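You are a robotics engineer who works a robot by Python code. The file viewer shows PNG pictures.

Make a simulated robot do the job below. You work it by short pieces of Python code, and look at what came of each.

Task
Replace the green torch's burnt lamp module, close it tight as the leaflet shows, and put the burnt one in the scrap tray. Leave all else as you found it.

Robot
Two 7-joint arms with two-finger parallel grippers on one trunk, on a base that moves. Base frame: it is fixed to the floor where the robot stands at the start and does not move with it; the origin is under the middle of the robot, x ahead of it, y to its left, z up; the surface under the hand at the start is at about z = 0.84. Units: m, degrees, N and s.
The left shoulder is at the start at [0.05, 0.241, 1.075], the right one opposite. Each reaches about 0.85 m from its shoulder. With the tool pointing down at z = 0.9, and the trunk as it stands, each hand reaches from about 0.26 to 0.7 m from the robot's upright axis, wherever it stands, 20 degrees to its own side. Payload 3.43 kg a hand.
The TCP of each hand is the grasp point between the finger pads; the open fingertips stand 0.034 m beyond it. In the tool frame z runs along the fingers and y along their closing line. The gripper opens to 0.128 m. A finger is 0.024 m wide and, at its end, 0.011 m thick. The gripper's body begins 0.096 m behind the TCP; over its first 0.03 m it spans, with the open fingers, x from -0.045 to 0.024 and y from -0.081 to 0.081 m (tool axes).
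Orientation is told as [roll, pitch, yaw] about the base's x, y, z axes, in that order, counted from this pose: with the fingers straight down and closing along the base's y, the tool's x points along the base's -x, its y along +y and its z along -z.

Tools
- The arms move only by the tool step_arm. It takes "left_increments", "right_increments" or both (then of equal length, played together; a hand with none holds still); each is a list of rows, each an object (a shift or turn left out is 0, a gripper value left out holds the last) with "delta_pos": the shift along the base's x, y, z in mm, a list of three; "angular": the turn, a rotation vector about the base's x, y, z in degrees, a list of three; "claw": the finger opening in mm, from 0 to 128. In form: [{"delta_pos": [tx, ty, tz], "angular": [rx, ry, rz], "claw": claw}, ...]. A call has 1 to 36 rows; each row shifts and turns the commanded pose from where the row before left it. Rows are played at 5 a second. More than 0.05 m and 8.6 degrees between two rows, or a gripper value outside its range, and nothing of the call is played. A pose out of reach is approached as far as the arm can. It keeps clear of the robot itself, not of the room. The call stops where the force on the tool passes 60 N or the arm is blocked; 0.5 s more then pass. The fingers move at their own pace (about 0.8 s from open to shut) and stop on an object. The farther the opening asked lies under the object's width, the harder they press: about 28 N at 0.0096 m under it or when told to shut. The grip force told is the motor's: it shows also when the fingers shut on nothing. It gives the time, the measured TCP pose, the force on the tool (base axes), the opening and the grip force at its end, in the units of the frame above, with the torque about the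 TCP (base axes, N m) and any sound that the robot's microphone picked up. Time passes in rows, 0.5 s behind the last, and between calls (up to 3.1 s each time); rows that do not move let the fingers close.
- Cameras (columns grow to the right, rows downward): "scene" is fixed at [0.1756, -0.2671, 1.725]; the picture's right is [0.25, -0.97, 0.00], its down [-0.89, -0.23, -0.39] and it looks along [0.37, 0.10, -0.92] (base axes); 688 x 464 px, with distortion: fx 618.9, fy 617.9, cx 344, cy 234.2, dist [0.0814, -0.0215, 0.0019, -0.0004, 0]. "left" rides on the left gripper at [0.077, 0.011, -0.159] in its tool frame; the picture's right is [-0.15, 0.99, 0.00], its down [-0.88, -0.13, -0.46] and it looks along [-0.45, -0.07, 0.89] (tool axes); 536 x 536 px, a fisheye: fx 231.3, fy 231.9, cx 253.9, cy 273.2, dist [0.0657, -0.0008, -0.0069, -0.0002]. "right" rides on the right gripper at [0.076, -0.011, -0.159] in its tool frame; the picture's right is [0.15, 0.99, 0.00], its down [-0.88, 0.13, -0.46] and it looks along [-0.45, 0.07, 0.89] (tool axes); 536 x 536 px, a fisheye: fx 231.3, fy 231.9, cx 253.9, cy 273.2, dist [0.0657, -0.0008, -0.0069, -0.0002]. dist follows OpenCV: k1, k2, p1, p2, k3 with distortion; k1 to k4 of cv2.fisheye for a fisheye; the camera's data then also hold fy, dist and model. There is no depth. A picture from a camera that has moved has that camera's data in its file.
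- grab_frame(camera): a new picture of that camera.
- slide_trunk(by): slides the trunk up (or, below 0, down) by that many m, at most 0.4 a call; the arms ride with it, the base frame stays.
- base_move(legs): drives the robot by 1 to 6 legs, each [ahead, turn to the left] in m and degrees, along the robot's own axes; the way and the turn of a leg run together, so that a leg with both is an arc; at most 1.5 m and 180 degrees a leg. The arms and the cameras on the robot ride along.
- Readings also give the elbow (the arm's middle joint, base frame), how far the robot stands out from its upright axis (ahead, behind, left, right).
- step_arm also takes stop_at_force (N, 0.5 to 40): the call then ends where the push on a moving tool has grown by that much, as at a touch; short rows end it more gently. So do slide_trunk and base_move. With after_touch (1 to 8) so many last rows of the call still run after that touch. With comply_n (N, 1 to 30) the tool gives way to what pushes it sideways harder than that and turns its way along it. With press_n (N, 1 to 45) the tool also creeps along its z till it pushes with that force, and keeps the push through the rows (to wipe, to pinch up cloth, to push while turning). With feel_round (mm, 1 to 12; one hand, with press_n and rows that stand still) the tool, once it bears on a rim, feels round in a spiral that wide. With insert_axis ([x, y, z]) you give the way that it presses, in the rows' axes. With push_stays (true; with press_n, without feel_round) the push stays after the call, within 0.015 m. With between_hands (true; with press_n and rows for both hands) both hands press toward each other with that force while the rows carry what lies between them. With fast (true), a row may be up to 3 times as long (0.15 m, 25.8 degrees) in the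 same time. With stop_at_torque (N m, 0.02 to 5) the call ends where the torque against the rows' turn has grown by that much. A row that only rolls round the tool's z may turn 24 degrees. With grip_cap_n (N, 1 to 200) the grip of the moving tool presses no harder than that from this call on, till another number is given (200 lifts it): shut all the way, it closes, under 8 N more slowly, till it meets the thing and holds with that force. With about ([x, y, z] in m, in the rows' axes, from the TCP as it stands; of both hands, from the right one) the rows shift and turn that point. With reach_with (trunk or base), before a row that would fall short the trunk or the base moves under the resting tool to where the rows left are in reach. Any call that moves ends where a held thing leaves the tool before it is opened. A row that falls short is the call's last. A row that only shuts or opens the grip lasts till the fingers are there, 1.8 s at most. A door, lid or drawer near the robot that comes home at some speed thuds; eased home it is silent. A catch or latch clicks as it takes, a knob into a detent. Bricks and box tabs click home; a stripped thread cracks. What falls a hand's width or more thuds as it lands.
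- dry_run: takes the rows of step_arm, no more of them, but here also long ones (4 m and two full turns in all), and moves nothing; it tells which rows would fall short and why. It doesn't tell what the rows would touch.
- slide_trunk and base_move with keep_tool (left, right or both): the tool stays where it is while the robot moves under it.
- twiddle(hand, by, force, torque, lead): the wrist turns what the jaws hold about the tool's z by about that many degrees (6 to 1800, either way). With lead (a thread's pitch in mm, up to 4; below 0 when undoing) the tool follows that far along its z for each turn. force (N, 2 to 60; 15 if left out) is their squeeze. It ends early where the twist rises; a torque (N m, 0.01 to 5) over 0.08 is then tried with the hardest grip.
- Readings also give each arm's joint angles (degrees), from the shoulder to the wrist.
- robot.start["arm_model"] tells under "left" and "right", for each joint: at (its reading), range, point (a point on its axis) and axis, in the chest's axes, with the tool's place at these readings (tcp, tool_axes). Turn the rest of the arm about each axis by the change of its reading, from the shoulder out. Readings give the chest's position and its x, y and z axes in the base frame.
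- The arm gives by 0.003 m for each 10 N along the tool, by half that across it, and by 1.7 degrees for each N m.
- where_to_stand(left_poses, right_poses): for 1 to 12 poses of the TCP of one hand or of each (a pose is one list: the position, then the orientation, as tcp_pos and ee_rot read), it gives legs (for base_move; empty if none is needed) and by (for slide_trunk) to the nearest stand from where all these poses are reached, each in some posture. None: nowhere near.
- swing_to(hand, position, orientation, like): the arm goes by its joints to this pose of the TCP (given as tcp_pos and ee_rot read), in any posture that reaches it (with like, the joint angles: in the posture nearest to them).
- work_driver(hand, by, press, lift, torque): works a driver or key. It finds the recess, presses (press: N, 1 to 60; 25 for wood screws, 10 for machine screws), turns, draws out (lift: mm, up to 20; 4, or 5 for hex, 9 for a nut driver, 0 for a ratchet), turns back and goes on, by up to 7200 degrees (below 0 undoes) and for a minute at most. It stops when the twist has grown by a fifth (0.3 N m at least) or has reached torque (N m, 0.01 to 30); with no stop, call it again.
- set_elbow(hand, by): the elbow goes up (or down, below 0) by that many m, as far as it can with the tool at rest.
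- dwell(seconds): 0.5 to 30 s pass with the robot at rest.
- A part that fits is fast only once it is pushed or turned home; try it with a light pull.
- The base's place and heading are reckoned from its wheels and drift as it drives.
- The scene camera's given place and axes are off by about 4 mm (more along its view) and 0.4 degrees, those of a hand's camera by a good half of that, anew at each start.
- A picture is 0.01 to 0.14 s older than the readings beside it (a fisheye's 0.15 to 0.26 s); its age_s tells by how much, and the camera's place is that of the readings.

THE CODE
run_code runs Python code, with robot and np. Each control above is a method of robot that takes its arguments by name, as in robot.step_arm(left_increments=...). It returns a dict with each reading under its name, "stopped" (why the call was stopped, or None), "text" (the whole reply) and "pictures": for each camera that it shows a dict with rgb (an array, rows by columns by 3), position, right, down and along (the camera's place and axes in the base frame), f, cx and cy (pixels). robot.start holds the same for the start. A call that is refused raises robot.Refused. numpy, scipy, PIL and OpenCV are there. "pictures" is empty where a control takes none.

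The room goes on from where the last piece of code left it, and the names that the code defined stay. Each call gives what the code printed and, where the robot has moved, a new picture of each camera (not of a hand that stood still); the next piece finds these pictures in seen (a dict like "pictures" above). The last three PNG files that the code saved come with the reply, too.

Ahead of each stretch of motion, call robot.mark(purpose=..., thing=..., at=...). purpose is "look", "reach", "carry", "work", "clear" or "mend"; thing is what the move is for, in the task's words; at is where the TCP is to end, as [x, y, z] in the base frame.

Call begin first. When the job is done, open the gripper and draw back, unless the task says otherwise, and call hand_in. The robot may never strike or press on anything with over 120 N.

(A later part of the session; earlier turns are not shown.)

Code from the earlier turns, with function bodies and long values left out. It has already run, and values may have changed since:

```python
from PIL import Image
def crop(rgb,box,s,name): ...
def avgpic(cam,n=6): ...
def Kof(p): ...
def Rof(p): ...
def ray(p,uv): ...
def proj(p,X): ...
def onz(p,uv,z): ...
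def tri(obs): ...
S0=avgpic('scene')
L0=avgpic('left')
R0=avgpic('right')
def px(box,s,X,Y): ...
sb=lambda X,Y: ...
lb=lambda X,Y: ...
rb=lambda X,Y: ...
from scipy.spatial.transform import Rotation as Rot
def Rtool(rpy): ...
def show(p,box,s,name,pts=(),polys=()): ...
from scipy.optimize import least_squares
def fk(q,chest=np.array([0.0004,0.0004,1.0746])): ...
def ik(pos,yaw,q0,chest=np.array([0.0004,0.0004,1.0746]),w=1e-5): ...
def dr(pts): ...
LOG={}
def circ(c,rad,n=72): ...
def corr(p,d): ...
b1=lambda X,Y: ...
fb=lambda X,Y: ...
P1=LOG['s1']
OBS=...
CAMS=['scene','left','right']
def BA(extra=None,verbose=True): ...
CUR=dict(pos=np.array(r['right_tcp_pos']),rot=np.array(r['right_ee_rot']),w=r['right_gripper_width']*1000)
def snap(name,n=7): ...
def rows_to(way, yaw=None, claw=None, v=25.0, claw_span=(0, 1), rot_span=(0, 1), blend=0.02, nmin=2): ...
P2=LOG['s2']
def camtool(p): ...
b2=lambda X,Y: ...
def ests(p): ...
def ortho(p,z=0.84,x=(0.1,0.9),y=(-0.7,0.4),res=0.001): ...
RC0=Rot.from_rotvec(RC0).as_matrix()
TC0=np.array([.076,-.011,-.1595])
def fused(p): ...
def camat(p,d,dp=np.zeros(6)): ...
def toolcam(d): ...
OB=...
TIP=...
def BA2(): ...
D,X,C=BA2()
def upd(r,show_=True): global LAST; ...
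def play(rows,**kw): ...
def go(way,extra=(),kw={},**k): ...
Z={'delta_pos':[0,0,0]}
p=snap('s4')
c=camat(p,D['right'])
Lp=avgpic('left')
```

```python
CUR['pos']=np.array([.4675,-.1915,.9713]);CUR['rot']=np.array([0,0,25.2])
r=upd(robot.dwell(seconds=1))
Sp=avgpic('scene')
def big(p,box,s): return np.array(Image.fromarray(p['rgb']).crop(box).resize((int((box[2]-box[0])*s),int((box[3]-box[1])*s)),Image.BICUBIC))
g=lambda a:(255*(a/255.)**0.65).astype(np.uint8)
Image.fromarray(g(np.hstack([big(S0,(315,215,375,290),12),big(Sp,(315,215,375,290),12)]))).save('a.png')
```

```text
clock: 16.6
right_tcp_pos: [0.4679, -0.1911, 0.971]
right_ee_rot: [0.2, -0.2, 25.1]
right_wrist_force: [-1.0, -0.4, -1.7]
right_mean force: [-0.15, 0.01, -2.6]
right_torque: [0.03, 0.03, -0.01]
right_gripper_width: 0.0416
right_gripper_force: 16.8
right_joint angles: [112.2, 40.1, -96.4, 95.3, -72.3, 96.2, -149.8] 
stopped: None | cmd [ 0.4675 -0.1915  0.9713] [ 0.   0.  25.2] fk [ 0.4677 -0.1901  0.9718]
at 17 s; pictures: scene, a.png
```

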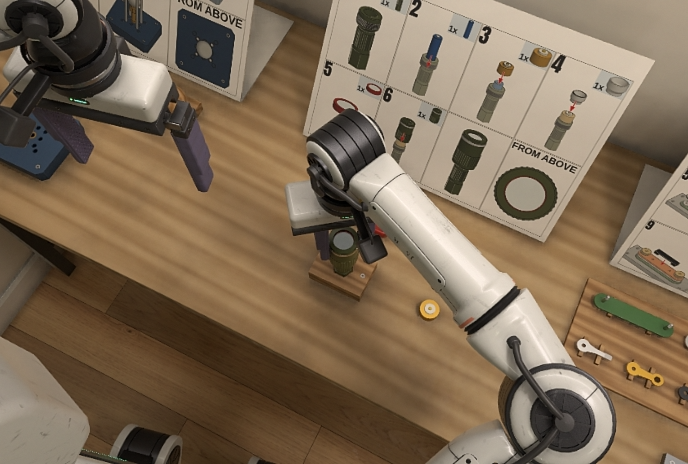

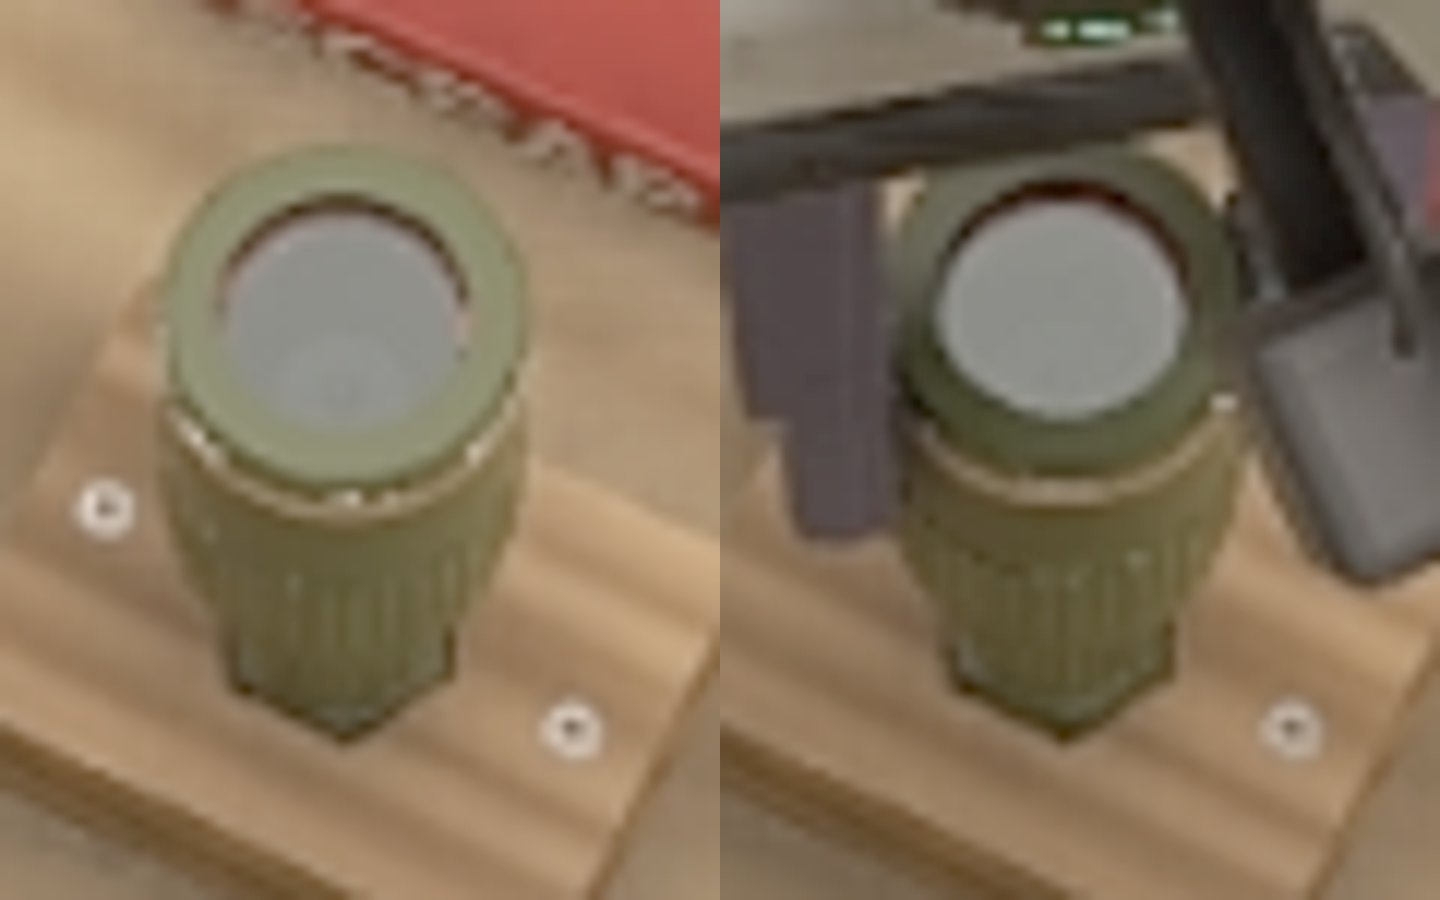

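```python
def roll(a,dz=0,step=22.):
    n=int(np.ceil(abs(a)/step))+1;w=np.ones(n);w[0]=w[-1]=.5;w/=w.sum()
    return [({'angular':[0,0,float(a*k)],'delta_pos':[0,0,float(dz*k)]} if dz else {'angular':[0,0,float(a*k)]}) for k in w]
rows=[{'delta_pos':[0,0,-2.5]},{'delta_pos':[0,0,-2]},{'claw':50}]+roll(-300)
print(robot.dry_run(right_increments=rows)['text'])
robot.mark(purpose='work',thing="green torch's head",at=[.4675,-.1915,.969])
r=play(rows)
p=snap('s5');c=camat(p,D['right']);print(ests(p))
show(p,(185,185,325,310),8,'a.png',[proj(c,X[k]) for k in X],[proj(c,circ(X['head'],r_)) for r_ in (.0203,.014)])
```

```text
every row is in reach
clock: 21.0
right_tcp_pos: [0.4683, -0.1902, 0.9678]
right_ee_rot: [0.1, -0.1, 85.0]
right_wrist_force: [-0.3, 0.0, 0.3]
right_torque: [-0.01, 0.04, 0.01]
right_gripper_width: 0.0503
right_gripper_force: 0.1
right_joint angles: [134.8, 32.1, -129.4, 95.3, -53.4, 77.4, 140.9]
right joints allow a turn about the tool's z of: [40.0, -320.0] 
stopped: None | cmd [ 0.4675 -0.1915  0.9668] [ 0.   0.  85.2] fk [ 0.4683 -0.1897  0.9688]
(array([ 0.4683, -0.1902,  0.9678]), array([ 0.46751264, -0.19272906,  0.96755233]), array([ 0.46832229, -0.18971859,  0.96878335]), array([ 4.62456580e-02, -2.45236964e-01,  8.49254177e+01]))
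at 21 s; pictures: scene, right, a.png
```

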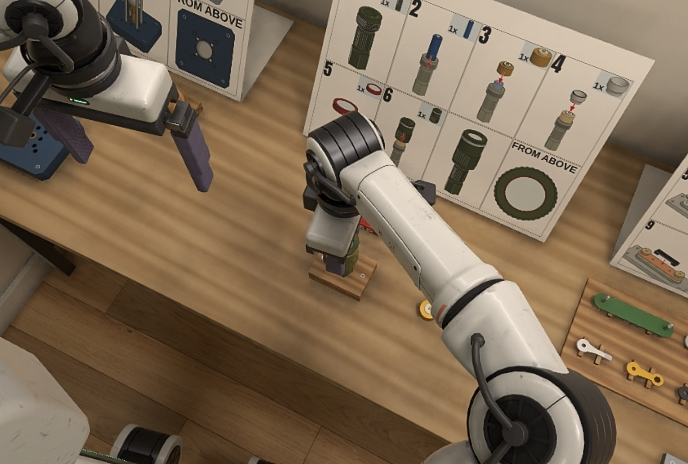

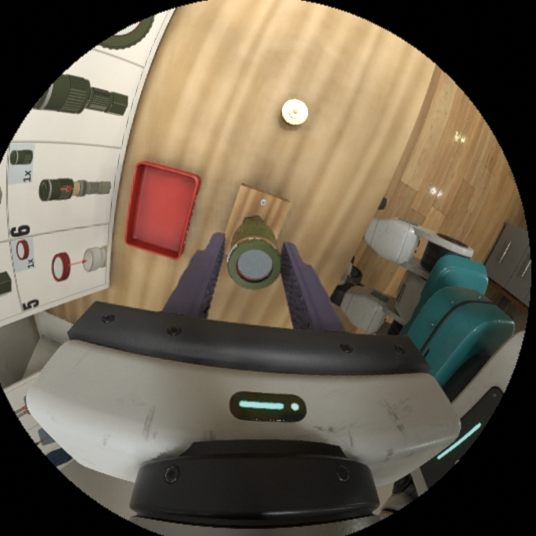

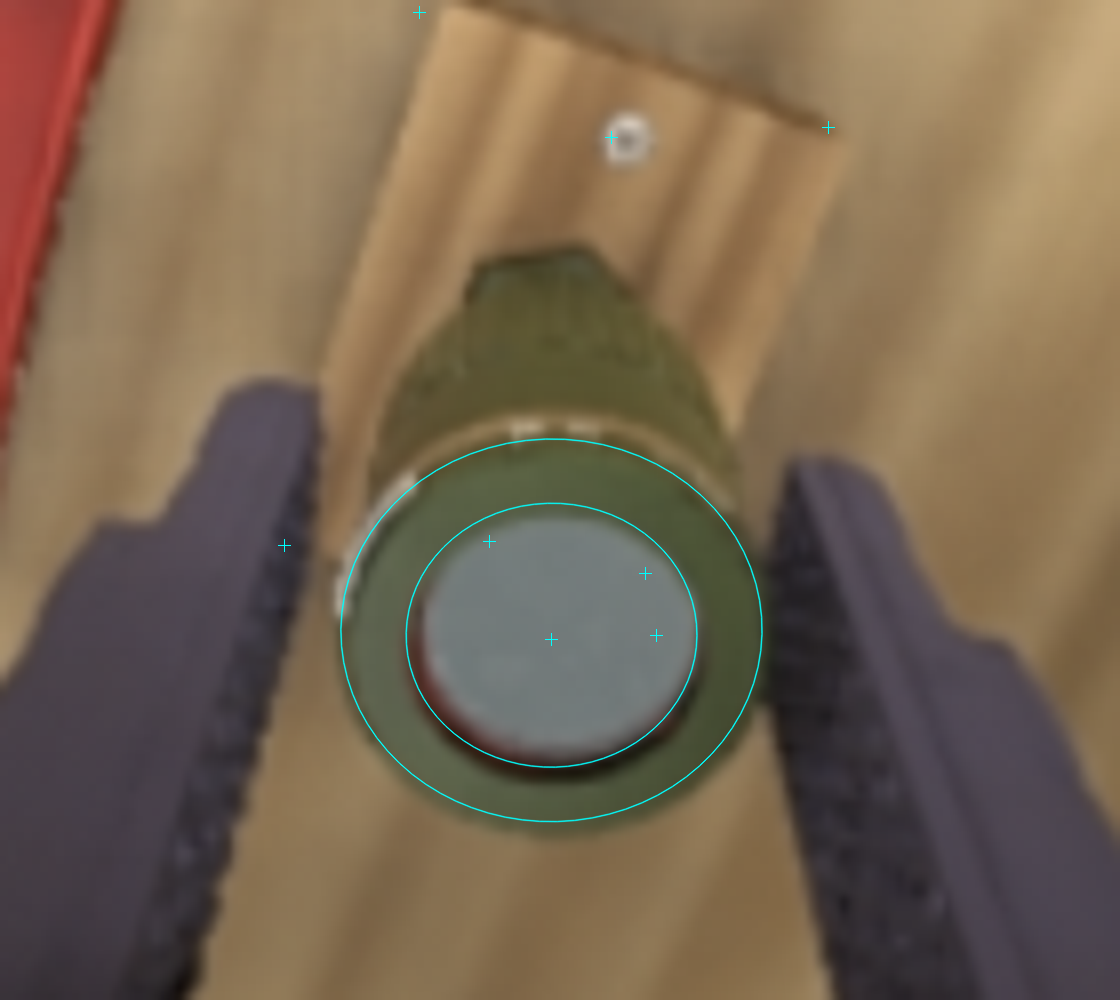

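```python
b3=lambda X,Y:px((185,185),8,X,Y)
OB+=[('s3','sl',b3(564,128),.2),('s4','sr',b3(384,186),.2),('s5','sr',b3(627,140),.2),('s5','c2',b3(848,140),.6),('s5','c3',b3(442,8),.6),('s4','c3',b3(197,277),.6)]
D,X,C=BA2()
for n,c in (('s4',(167,146)),('s5',(294,112))): show(LOG[n],(c[0]-25,c[1]-25,c[0]+25,c[1]+25),12,n+'.png',[proj(C[n],X['led'])])
rows=[{'claw':0}]+roll(300,2.5)+[Z,Z,Z]
try: print(robot.dry_run(right_increments=rows)['text'])
except Exception as e: print(e)
```

```text
cost 37.989763195712605 2.9977155187575972 42 gap 0.0011655093349009118
{'scene': array([-0.003 ,  0.0013, -0.0049, -0.0051,  0.0055,  0.0058]), 'left': array([ 0.003 ,  0.0022,  0.0018, -0.0013,  0.0031,  0.0018]), 'right': array([-0.0008,  0.0016, -0.0015, -0.0005,  0.009 ,  0.0006])}
c1 [ 0.4468 -0.144   0.8648] [0.0006 0.0006 0.0024]
c1b [ 0.4471 -0.1432  0.8383] [0.0007 0.0007 0.0027]
c2 [ 0.4282 -0.2251  0.8675] [0.0005 0.0005 0.002 ]
c3 [ 0.4863 -0.2388  0.8664] [0.0007 0.0005 0.0026]
c4 [ 0.5056 -0.1567  0.8654] [0.0012 0.0008 0.0054]
head [ 0.4671 -0.1913  0.9687] [0.0004 0.0004 0.0012]
led [ 0.4383 -0.3277  0.8589] [0.0005 0.0006 0.0015]
sl [ 0.4738 -0.1596  0.8683] [0.0003 0.0004 0.0015]
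sr [ 0.4594 -0.2225  0.8683] [0.0003 0.0003 0.0015]
s0 [ 0.3216 -0.3938  1.1167] [ 0.3215 -0.3938  1.1166]
s1 [ 0.4548 -0.2143  1.0799] [ 0.4548 -0.2136  1.0797]
s2 [ 0.4678 -0.1924  1.0102] [ 0.4674 -0.193   1.0106]
s3 [ 0.4667 -0.1918  0.9663] [ 0.4668 -0.1924  0.9664]
s4 [ 0.468  -0.1908  0.9716] [ 0.4674 -0.1905  0.9714]
s5 [ 0.4681 -0.1906  0.9682] [ 0.4692 -0.1906  0.9682]
mid screws [ 0.4666 -0.1911  0.8683]
every row is in reach
at 21 s; pictures: scene, s4.png, s5.png
```

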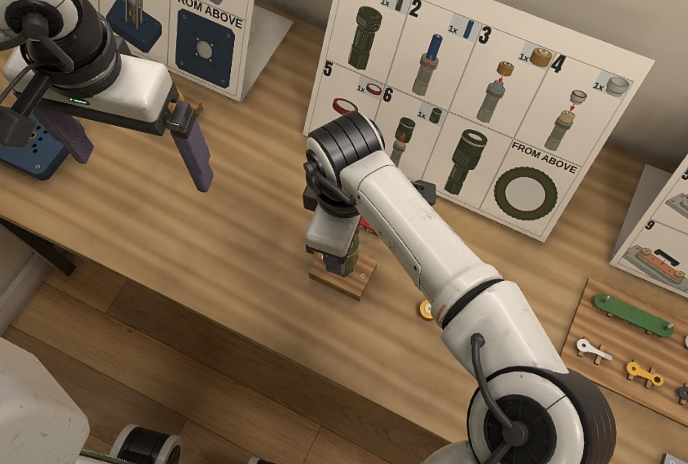

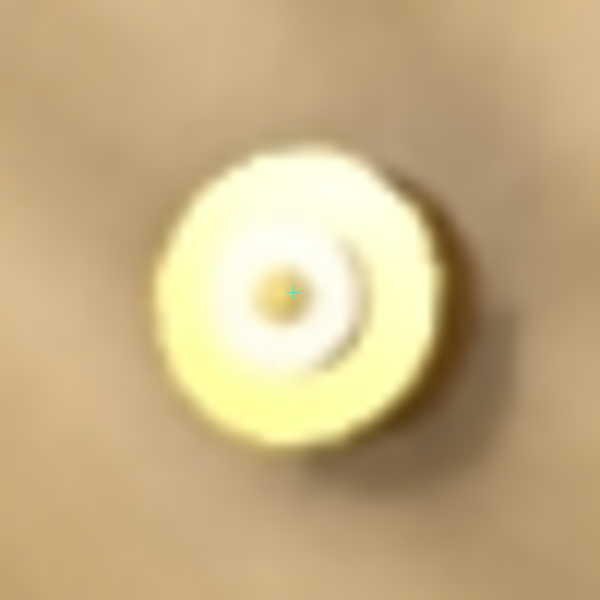

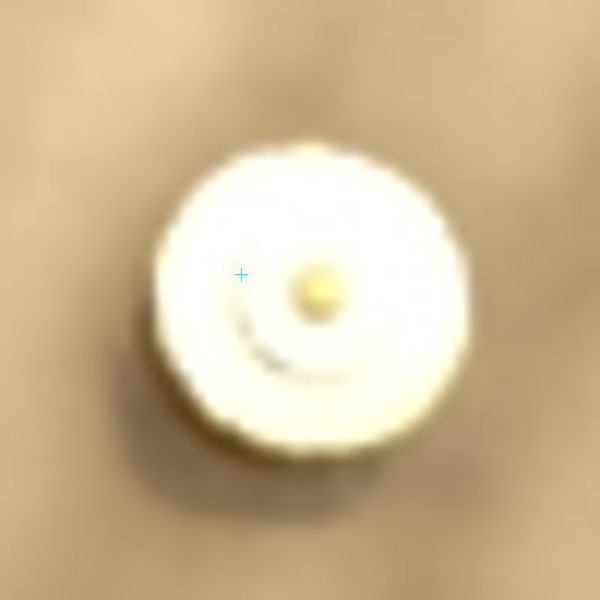

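```python
p=snap('s5b');print(p['age_s'],p['position'],LOG['s5']['position'],p['right'],LOG['s5']['right'])
show(p,(269,87,319,137),12,'a.png',[proj(C['s5'],X['led'])])
```

```text
0.244 [ 0.4721 -0.2697  1.1269] [ 0.4721 -0.2697  1.1269] [-9.984e-01 -5.750e-02  1.000e-04] [-9.984e-01 -5.750e-02  1.000e-04]
at 21 s; pictures: a.png
```

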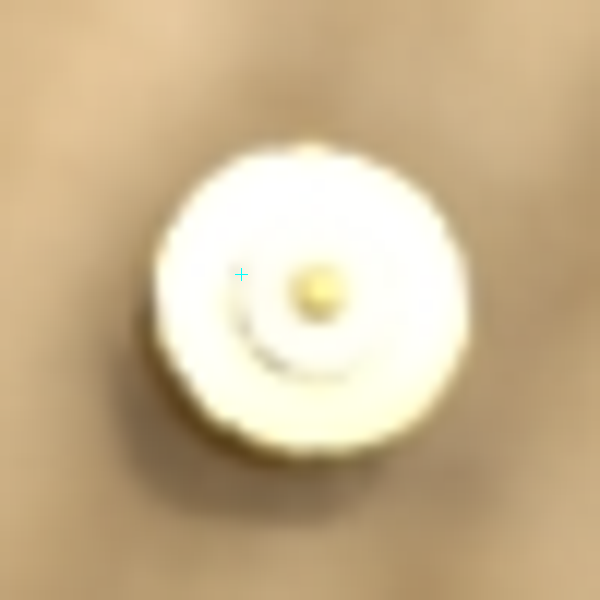

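```python
upd(robot.dwell(seconds=0.5))
p=snap('s5b');c=camat(p,D['right']);print(ests(p))
show(p,(269,87,319,137),12,'a.png',[proj(c,X['led'])])
show(p,(185,185,325,310),8,'b.png',[proj(c,X[k]) for k in X],[proj(c,circ(X['head'],r_)) for r_ in (.0203,.014)])
```

```text
clock: 21.5
right_tcp_pos: [0.4684, -0.1906, 0.9676]
right_ee_rot: [0.3, -0.2, 85.2]
right_wrist_force: [0.6, 0.4, 0.3]
right_mean force: [0.11, -0.18, 0.0]
right_torque: [0.02, 0.03, -0.02]
right_gripper_width: 0.0503
right_gripper_force: 0.1
right_joint angles: [134.7, 32.1, -129.4, 95.3, -53.5, 77.4, 140.6] 
stopped: None | cmd [ 0.4675 -0.1915  0.9668] [ 0.   0.  85.2] fk [ 0.4684 -0.19    0.9681]
(array([ 0.4684, -0.1906,  0.9676]), array([ 0.46761257, -0.19062208,  0.96902604]), array([ 0.468423  , -0.18999878,  0.96805177]), array([ 6.91283102e-02, -1.75244346e-01,  8.52469362e+01]))
at 22 s; pictures: scene, a.png, b.png
```

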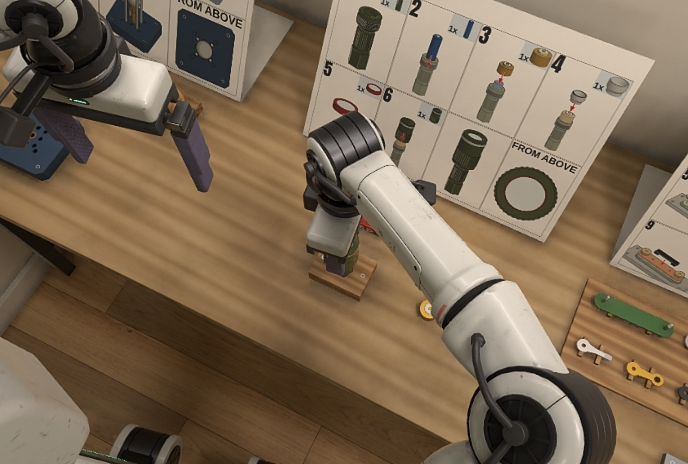

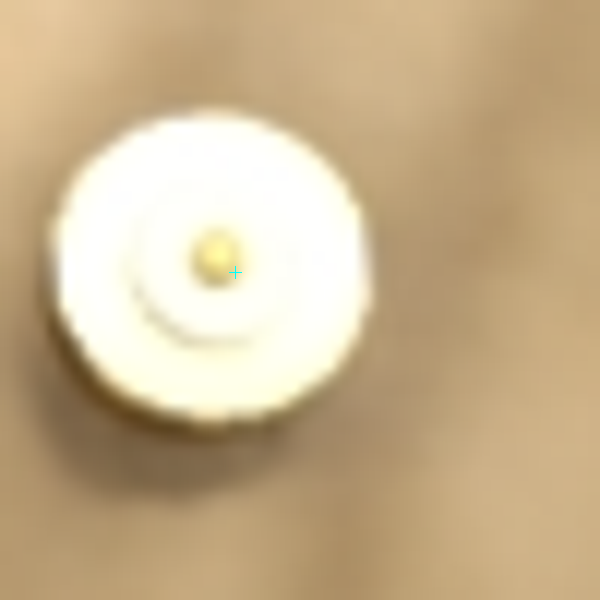

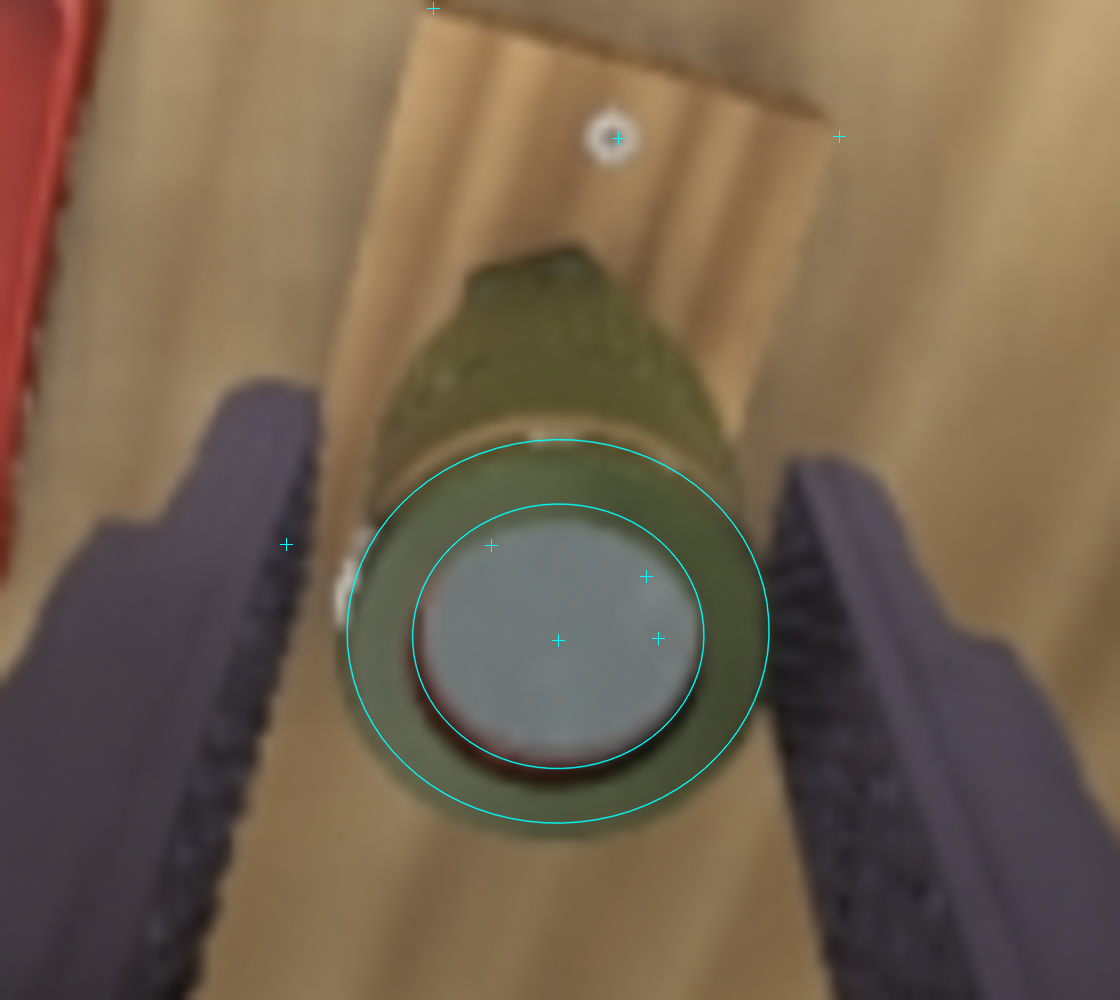

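```python
OB=[o for o in OB if o[0]!='s5']
OB+=[('s5b','sr',b3(611,137),.2),('s5b','led',px((269,87),12,217,256),.25),('s4','led',px((142,121),12,284,296),.25),('s5b','c2',b3(832,128),.8),('s5b','c3',b3(418,14),.8)]
LOOSE={'s2':[.003]*3+[.003,.003,.03],'s1':[.001]*3+[.003]*3}
def BA2():
    names=sorted(set(o[1] for o in OB));views=sorted(set(o[0] for o in OB if o[0] in LOG))
    base=lambda v:S0 if v=='scene' else L0 if v=='left' else LOG[v]
    X0=np.array([tri([(base(o[0]),o[2]) for o in OB if o[1]==n])[0] for n in names])
    sig=np.r_[[.004,.004,.008],[.007]*3,[.0025]*3,[.004]*3,[.0025]*3,[.004]*3,np.concatenate([LOOSE.get(v,[.0005]*3+[.001]*3) for v in views]),.001]
    m=len(sig)
    def un(x):
        D=dict(zip(CAMS,x[:18].reshape(3,6)));X=dict(zip(names,x[m:].reshape(-1,3)))
        C={v:camat(LOG[v],D['right'],x[18+6*i:24+6*i]) for i,v in enumerate(views)};C['scene']=corr(S0,D['scene']);C['left']=corr(L0,D['left'])
        return D,X,C
    def f(x):
        D,X,C=un(x);tc=toolcam(D['right'])
        res=[(proj(C[v],X[n])-uv)/s for v,n,uv,s in OB]+[(proj(tc,np.array(Y)+[0,np.sign(Y[1])*x[m-1],0])-uv)/.8 for Y,uv in TIP]
        res+=[x[:m]/sig,[(X['sl'][2]-X['sr'][2])/.0002],((X['sl']+X['sr'])/2-X['head'])[:2]/.0007]
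        return np.concatenate(res)
    s=least_squares(f,np.r_[np.zeros(m),X0.ravel()],x_scale=0.001)
    sd=np.sqrt(np.diag(np.linalg.inv(s.jac.T@s.jac)));D,X,C=un(s.x)
    print('cost',s.cost,np.abs(s.fun).max(),np.abs(s.fun).argmax()//2,'gap',s.x[m-1]);print({k:v.round(4) for k,v in D.items()})
    for i,n in enumerate(names):print(n,X[n].round(4),sd[m+3*i:m+3+3*i].round(4))
    for v in views:print(v,LOG[v]['fused'][0].round(4),C[v]['tcp'].round(4))
    print('mid screws',((X['sl']+X['sr'])/2).round(4));return D,X,C
D,X,C=BA2()
```

```text
cost 17.501308925025995 2.203572911811378 44 gap 0.0009607908026038201
{'scene': array([-0.0027,  0.001 , -0.0071, -0.0048,  0.005 ,  0.0007]), 'left': array([ 0.0025,  0.0021,  0.0022, -0.0011,  0.0039, -0.0006]), 'right': array([ 0.0001,  0.0012, -0.0007, -0.0018,  0.0056,  0.002 ])}
c1 [ 0.4466 -0.1441  0.8664] [0.0007 0.0006 0.0025]
c1b [ 0.4467 -0.1434  0.8398] [0.0008 0.0007 0.0028]
c2 [ 0.4292 -0.2257  0.8657] [0.0006 0.0006 0.0022]
c3 [ 0.4881 -0.2383  0.864 ] [0.0009 0.0006 0.0029]
c4 [ 0.5055 -0.1562  0.8664] [0.0012 0.0008 0.0055]
head [ 0.4674 -0.1912  0.9691] [0.0005 0.0004 0.0014]
led [ 0.4396 -0.3284  0.8583] [0.0005 0.0006 0.0015]
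sl [ 0.4739 -0.1596  0.8683] [0.0004 0.0004 0.0015]
sr [ 0.4603 -0.2224  0.8683] [0.0004 0.0004 0.0015]
s0 [ 0.3216 -0.3938  1.1167] [ 0.3216 -0.3938  1.1167]
s1 [ 0.4548 -0.2143  1.0799] [ 0.4549 -0.2136  1.0799]
s2 [ 0.4678 -0.1924  1.0102] [ 0.4676 -0.1924  1.0124]
s3 [ 0.4667 -0.1918  0.9663] [ 0.4668 -0.1921  0.9664]
s4 [ 0.468  -0.1908  0.9716] [ 0.4679 -0.1907  0.9717]
s5b [ 0.4682 -0.1903  0.9682] [ 0.4682 -0.1904  0.968 ]
mid screws [ 0.4671 -0.191   0.8683]
at 22 s; pictures: none, as the robot has not moved
```

```python
CUR['pos']=np.array([.468,-.1907,.9675])
r=play([{'claw':0,'delta_pos':[-.7,-.3,0]},Z,Z,Z]+roll(300,3.0)+[Z,Z,Z,Z],grip_cap_n=20)
def look(name,box=(185,185,325,310),s=8,pts=(),polys=(),f='a.png'):
    p=snap(name);c=camat(p,D['right']);print('fused tcp',c['tcp'].round(4))
    show(p,box,s,f,[proj(c,k) for k in pts],[proj(c,k) for k in polys]);return c
c=look('s6',pts=[X['sl'],X['sr']])
Sp2=avgpic('scene')
Image.fromarray(g(np.hstack([big(Sp,(315,215,375,290),12),big(Sp2,(315,215,375,290),12)]))).save('b.png')
```

```text
clock: 26.9
right_tcp_pos: [0.4677, -0.1926, 0.9689]
right_ee_rot: [0.1, 0.0, 25.4]
right_wrist_force: [0.0, -1.7, -2.6]
right_mean force: [-0.7, -1.64, -3.48]
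right_torque: [-0.19, 0.03, -0.03]
right_gripper_width: 0.0414
right_gripper_force: 16.1
right_joint angles: [110.1, 40.3, -93.8, 95.6, -73.8, 97.7, -149.4]
right joints allow a turn about the tool's z of: [340.0, -20.0] 
stopped: None | cmd [ 0.4673 -0.191   0.9705] [ 0.   0.  25.2] fk [ 0.4669 -0.1908  0.9696]
fused tcp [ 0.4672 -0.1915  0.9693]
at 27 s; pictures: scene, right, a.png, b.png
```

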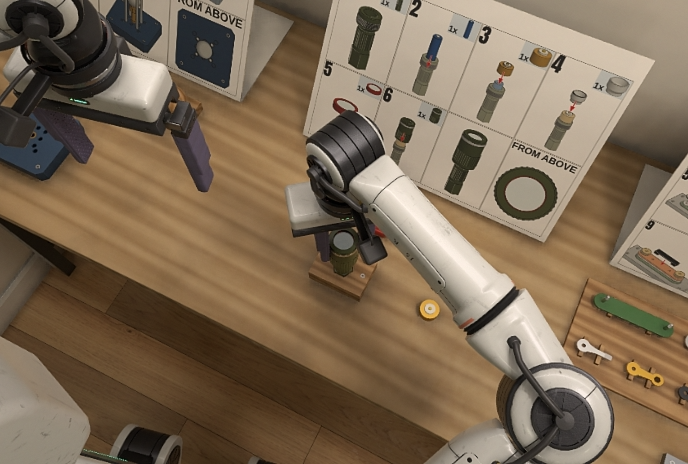

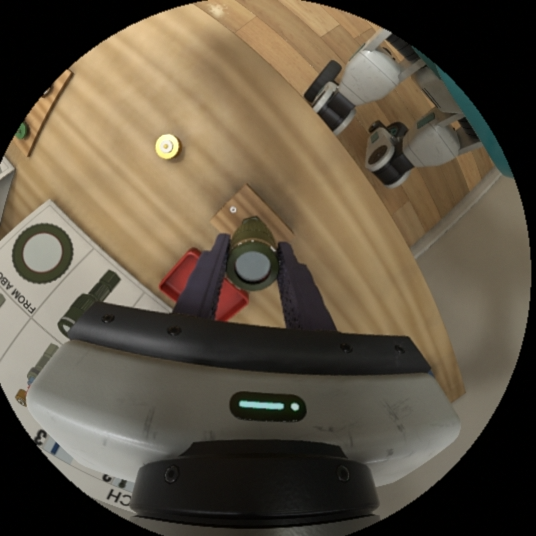

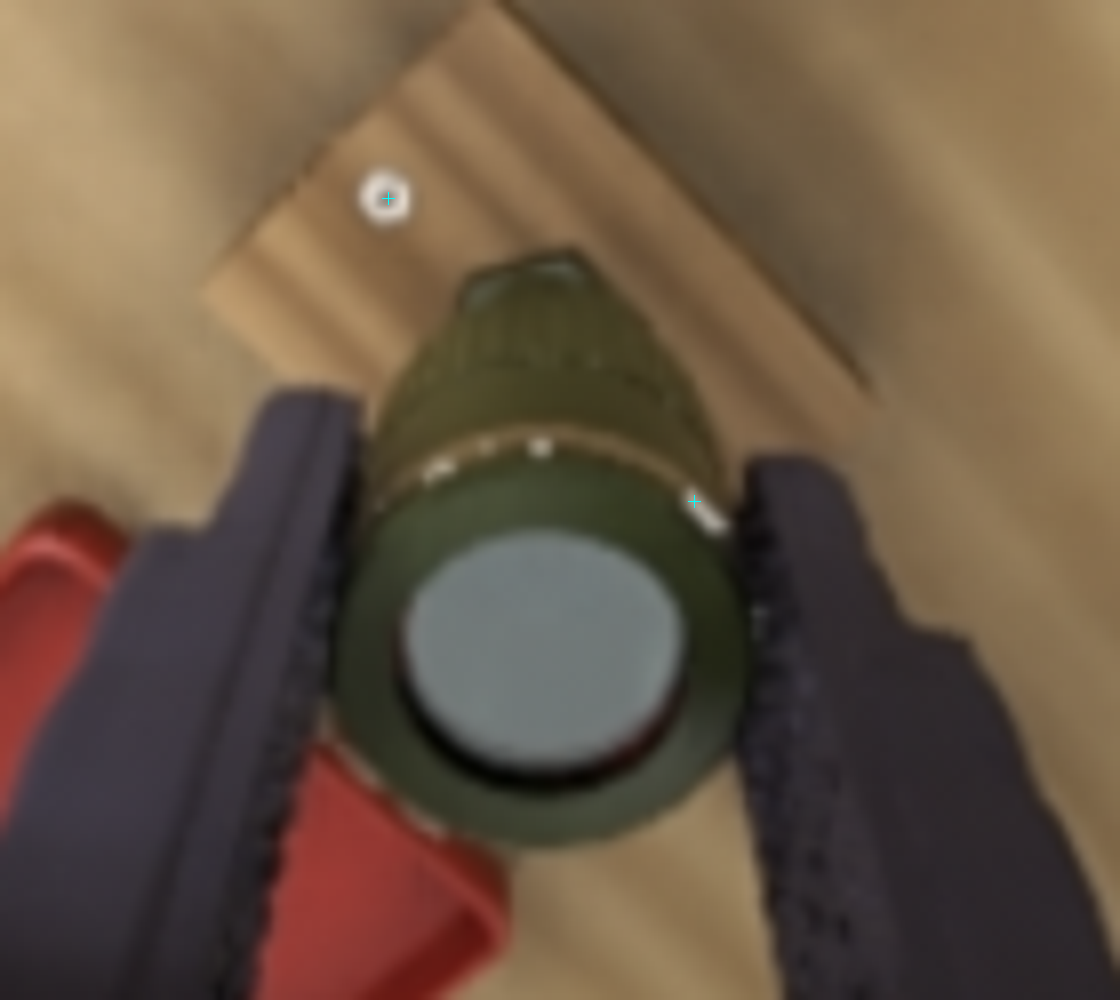

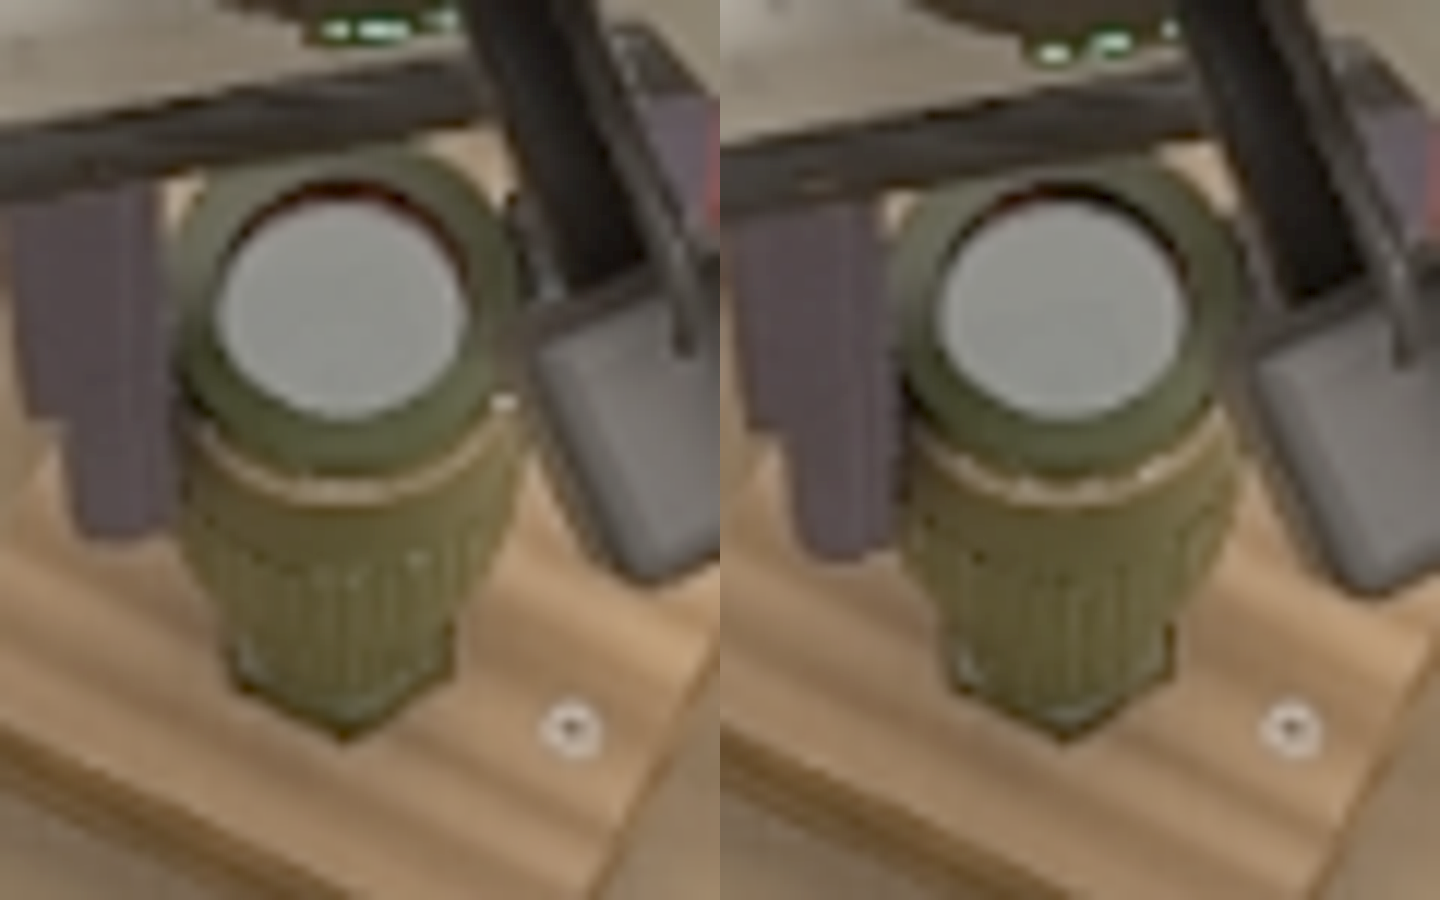

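```python
r=play([{'delta_pos':[0,0,-.7],'claw':50},Z,Z]+roll(-300)+[Z])
c=look('s7',pts=[X['sl'],X['sr']],polys=[circ(X['head'],.0203)],f='c.png')
r=play([{'claw':0}]+roll(300,3.5)+[Z,Z,Z,Z],grip_cap_n=20)
c=look('s8',pts=[X['sl'],X['sr']])
Sp3=avgpic('scene')
Image.fromarray(g(np.hstack([big(Sp2,(315,215,375,290),12),big(Sp3,(315,215,375,290),12)]))).save('b.png')
```

```text
clock: 31.6
right_tcp_pos: [0.4661, -0.1916, 0.9699]
right_ee_rot: [0.3, -0.4, 85.0]
right_wrist_force: [-0.5, -0.5, 0.3]
right_torque: [-0.02, 0.0, 0.0]
right_gripper_width: 0.0502
right_gripper_force: 0.0
right_joint angles: [133.8, 33.0, -127.5, 95.4, -54.5, 78.6, 141.6]
right joints allow a turn about the tool's z of: [40.0, -320.0] 
stopped: None | cmd [ 0.4673 -0.191   0.9698] [ 0.   0.  85.2] fk [ 0.4681 -0.1896  0.9703]
fused tcp [ 0.4674 -0.1906  0.9703]
clock: 36.3
right_tcp_pos: [0.4677, -0.1906, 0.972]
right_ee_rot: [0.2, -0.5, 25.3]
right_wrist_force: [0.9, -0.1, -2.9]
right_mean force: [1.42, 0.32, -2.68]
right_torque: [0.0, -0.15, -0.01]
right_gripper_width: 0.0412
right_gripper_force: 17.4
right_joint angles: [109.8, 40.6, -93.0, 95.9, -74.1, 97.8, -149.2]
right joints allow a turn about the tool's z of: [340.0, -20.0] 
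stopped: None | cmd [ 0.4673 -0.191   0.9733] [ 0.   0.  25.2] fk [ 0.4681 -0.1904  0.9719]
fused tcp [ 0.4678 -0.1907  0.9718]
at 36 s; pictures: scene, c.png, a.png, b.png
```

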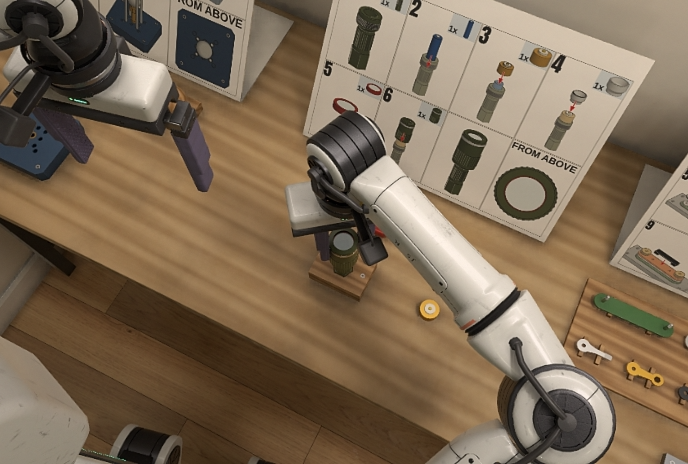

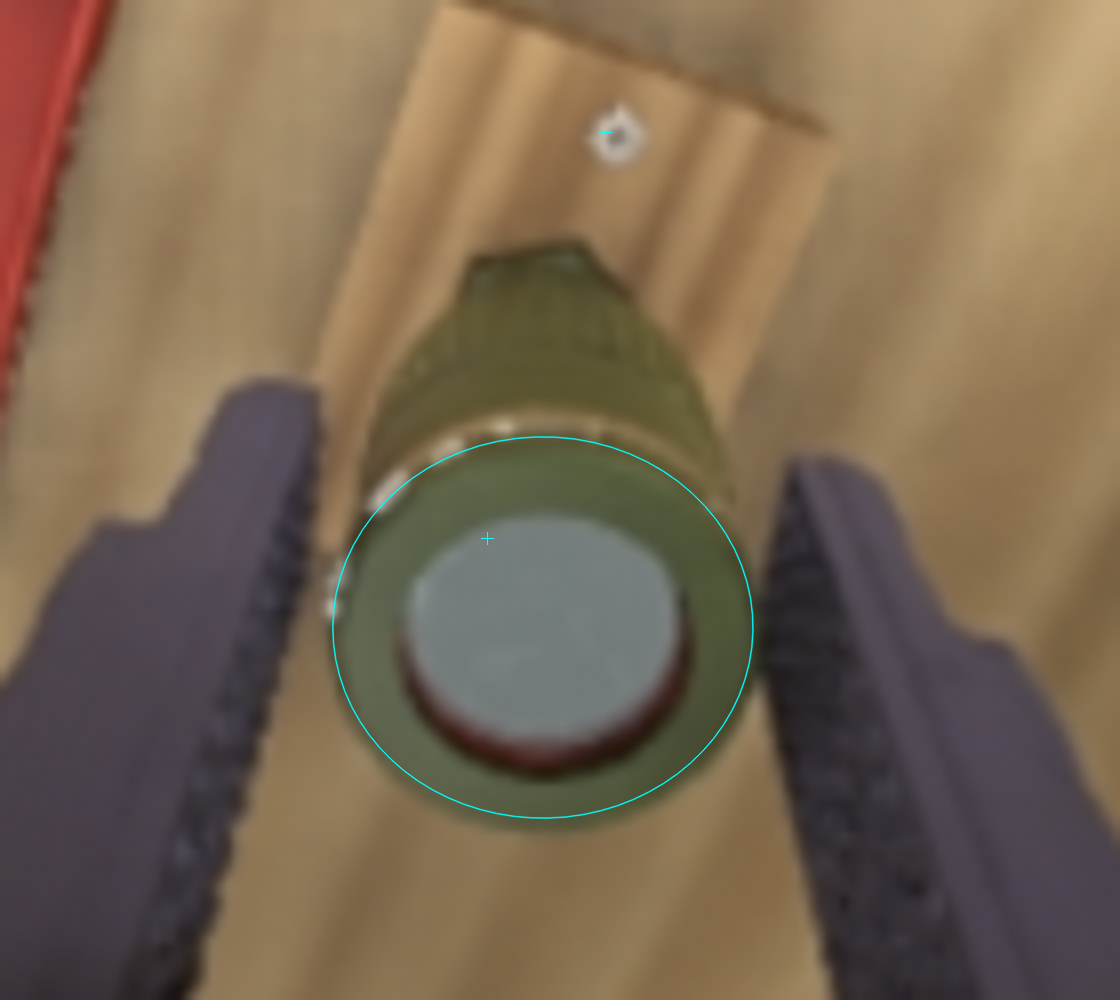

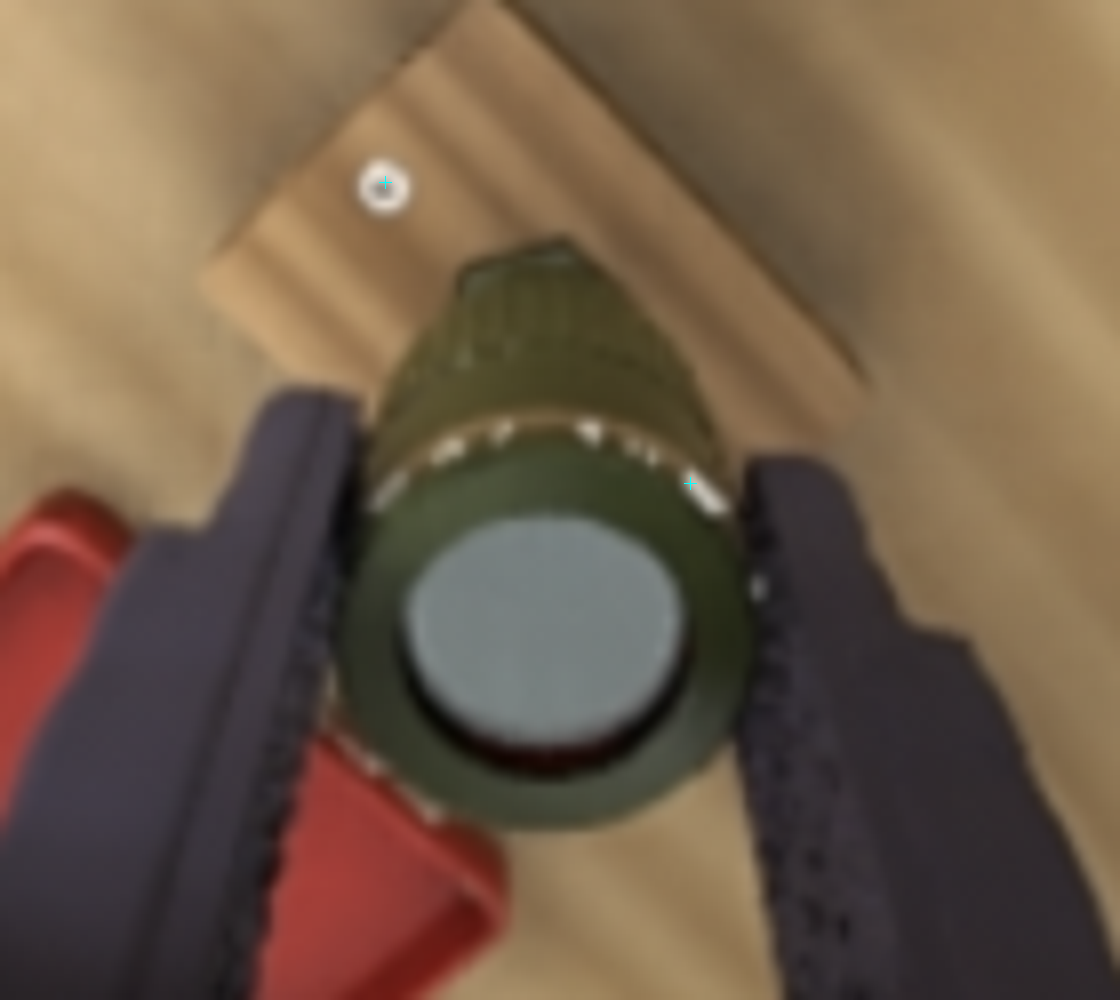

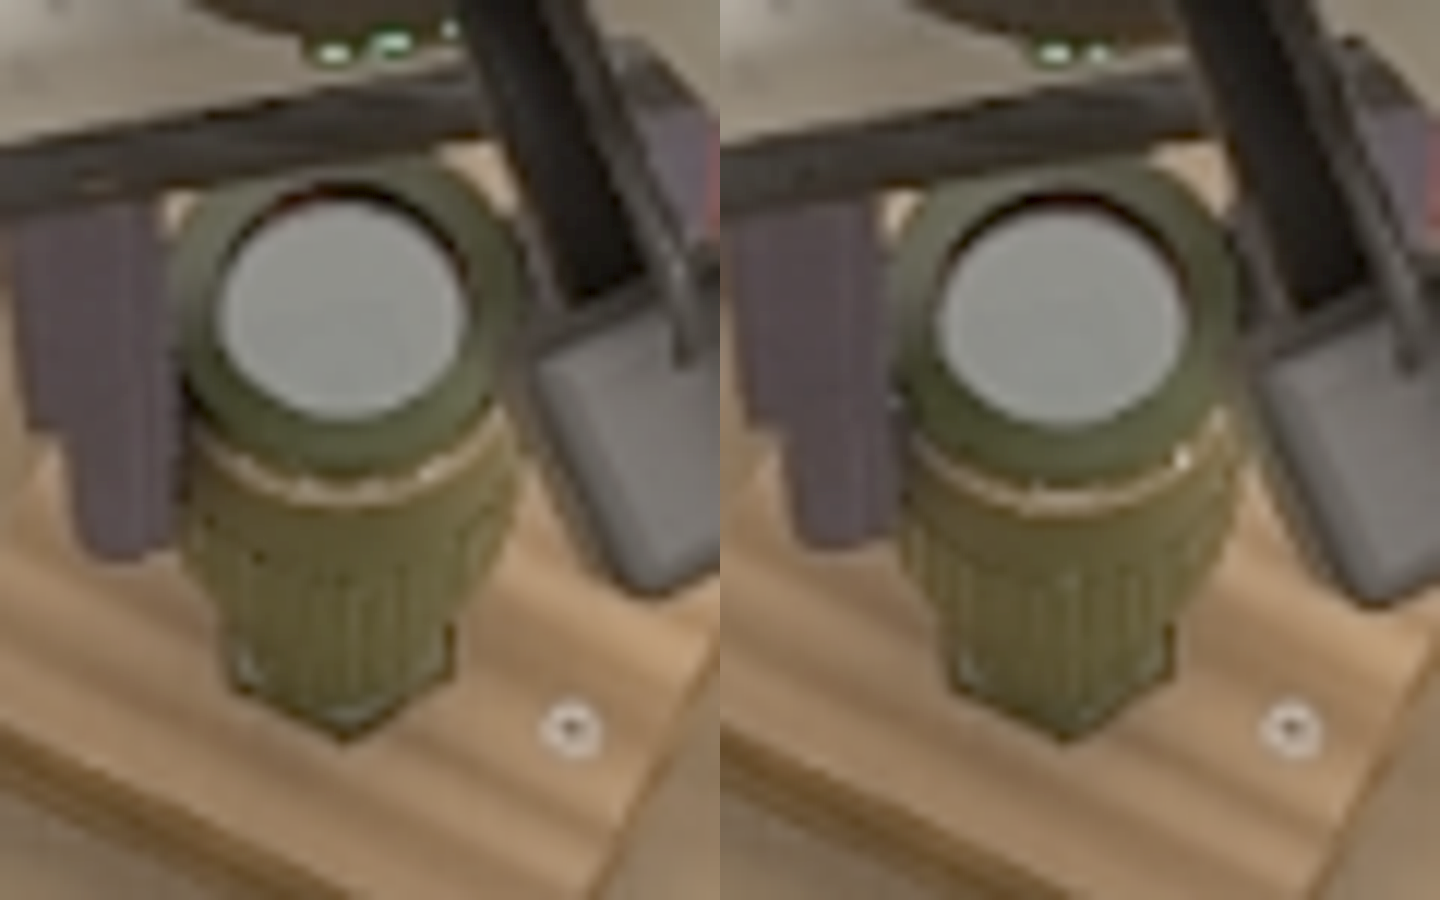

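```python
r=play([{'delta_pos':[0,0,-1.5],'claw':50},Z,Z]+roll(-300)+[Z])
c=look('s9',pts=[X['sl'],X['sr']],polys=[circ(X['head'],.0203)],f='c.png')
r=play([{'claw':0}]+roll(300,4.0)+[Z,Z,Z,Z],grip_cap_n=20)
c=look('s10',pts=[X['sl'],X['sr']])
Sp4=avgpic('scene')
Image.fromarray(g(np.hstack([big(Sp3,(315,215,375,290),12),big(Sp4,(315,215,375,290),12)]))).save('b.png')
```

```text
clock: 40.3
right_tcp_pos: [0.4668, -0.1906, 0.9708]
right_ee_rot: [-0.1, -0.3, 85.0]
right_wrist_force: [-0.3, 0.8, -0.9]
right_torque: [0.01, 0.03, 0.0]
right_gripper_width: 0.0502
right_gripper_force: 0.1
right_joint angles: [133.3, 33.6, -126.5, 95.7, -55.5, 79.2, 142.2]
right joints allow a turn about the tool's z of: [40.0, -320.0] 
stopped: None | cmd [ 0.4673 -0.191   0.9718] [ 0.   0.  85.2] fk [ 0.4679 -0.1907  0.9703]
fused tcp [ 0.4678 -0.1908  0.9704]
clock: 44.8
right_tcp_pos: [0.4674, -0.1925, 0.9755]
right_ee_rot: [0.4, 0.0, 25.0]
right_wrist_force: [-0.1, 0.5, -2.7]
right_mean force: [-0.15, 0.42, -4.06]
right_torque: [0.0, 0.07, 0.02]
right_gripper_width: 0.0414
right_gripper_force: 16.4
right_joint angles: [110.0, 40.3, -92.7, 95.0, -73.6, 98.6, -149.3]
right joints allow a turn about the tool's z of: [340.0, -20.0] 
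stopped: None | cmd [ 0.4673 -0.191   0.9758] [ 0.   0.  25.2] fk [ 0.4667 -0.1921  0.9743]
fused tcp [ 0.4669 -0.1923  0.9746]
at 45 s; pictures: scene, right, c.png, a.png, b.png
```

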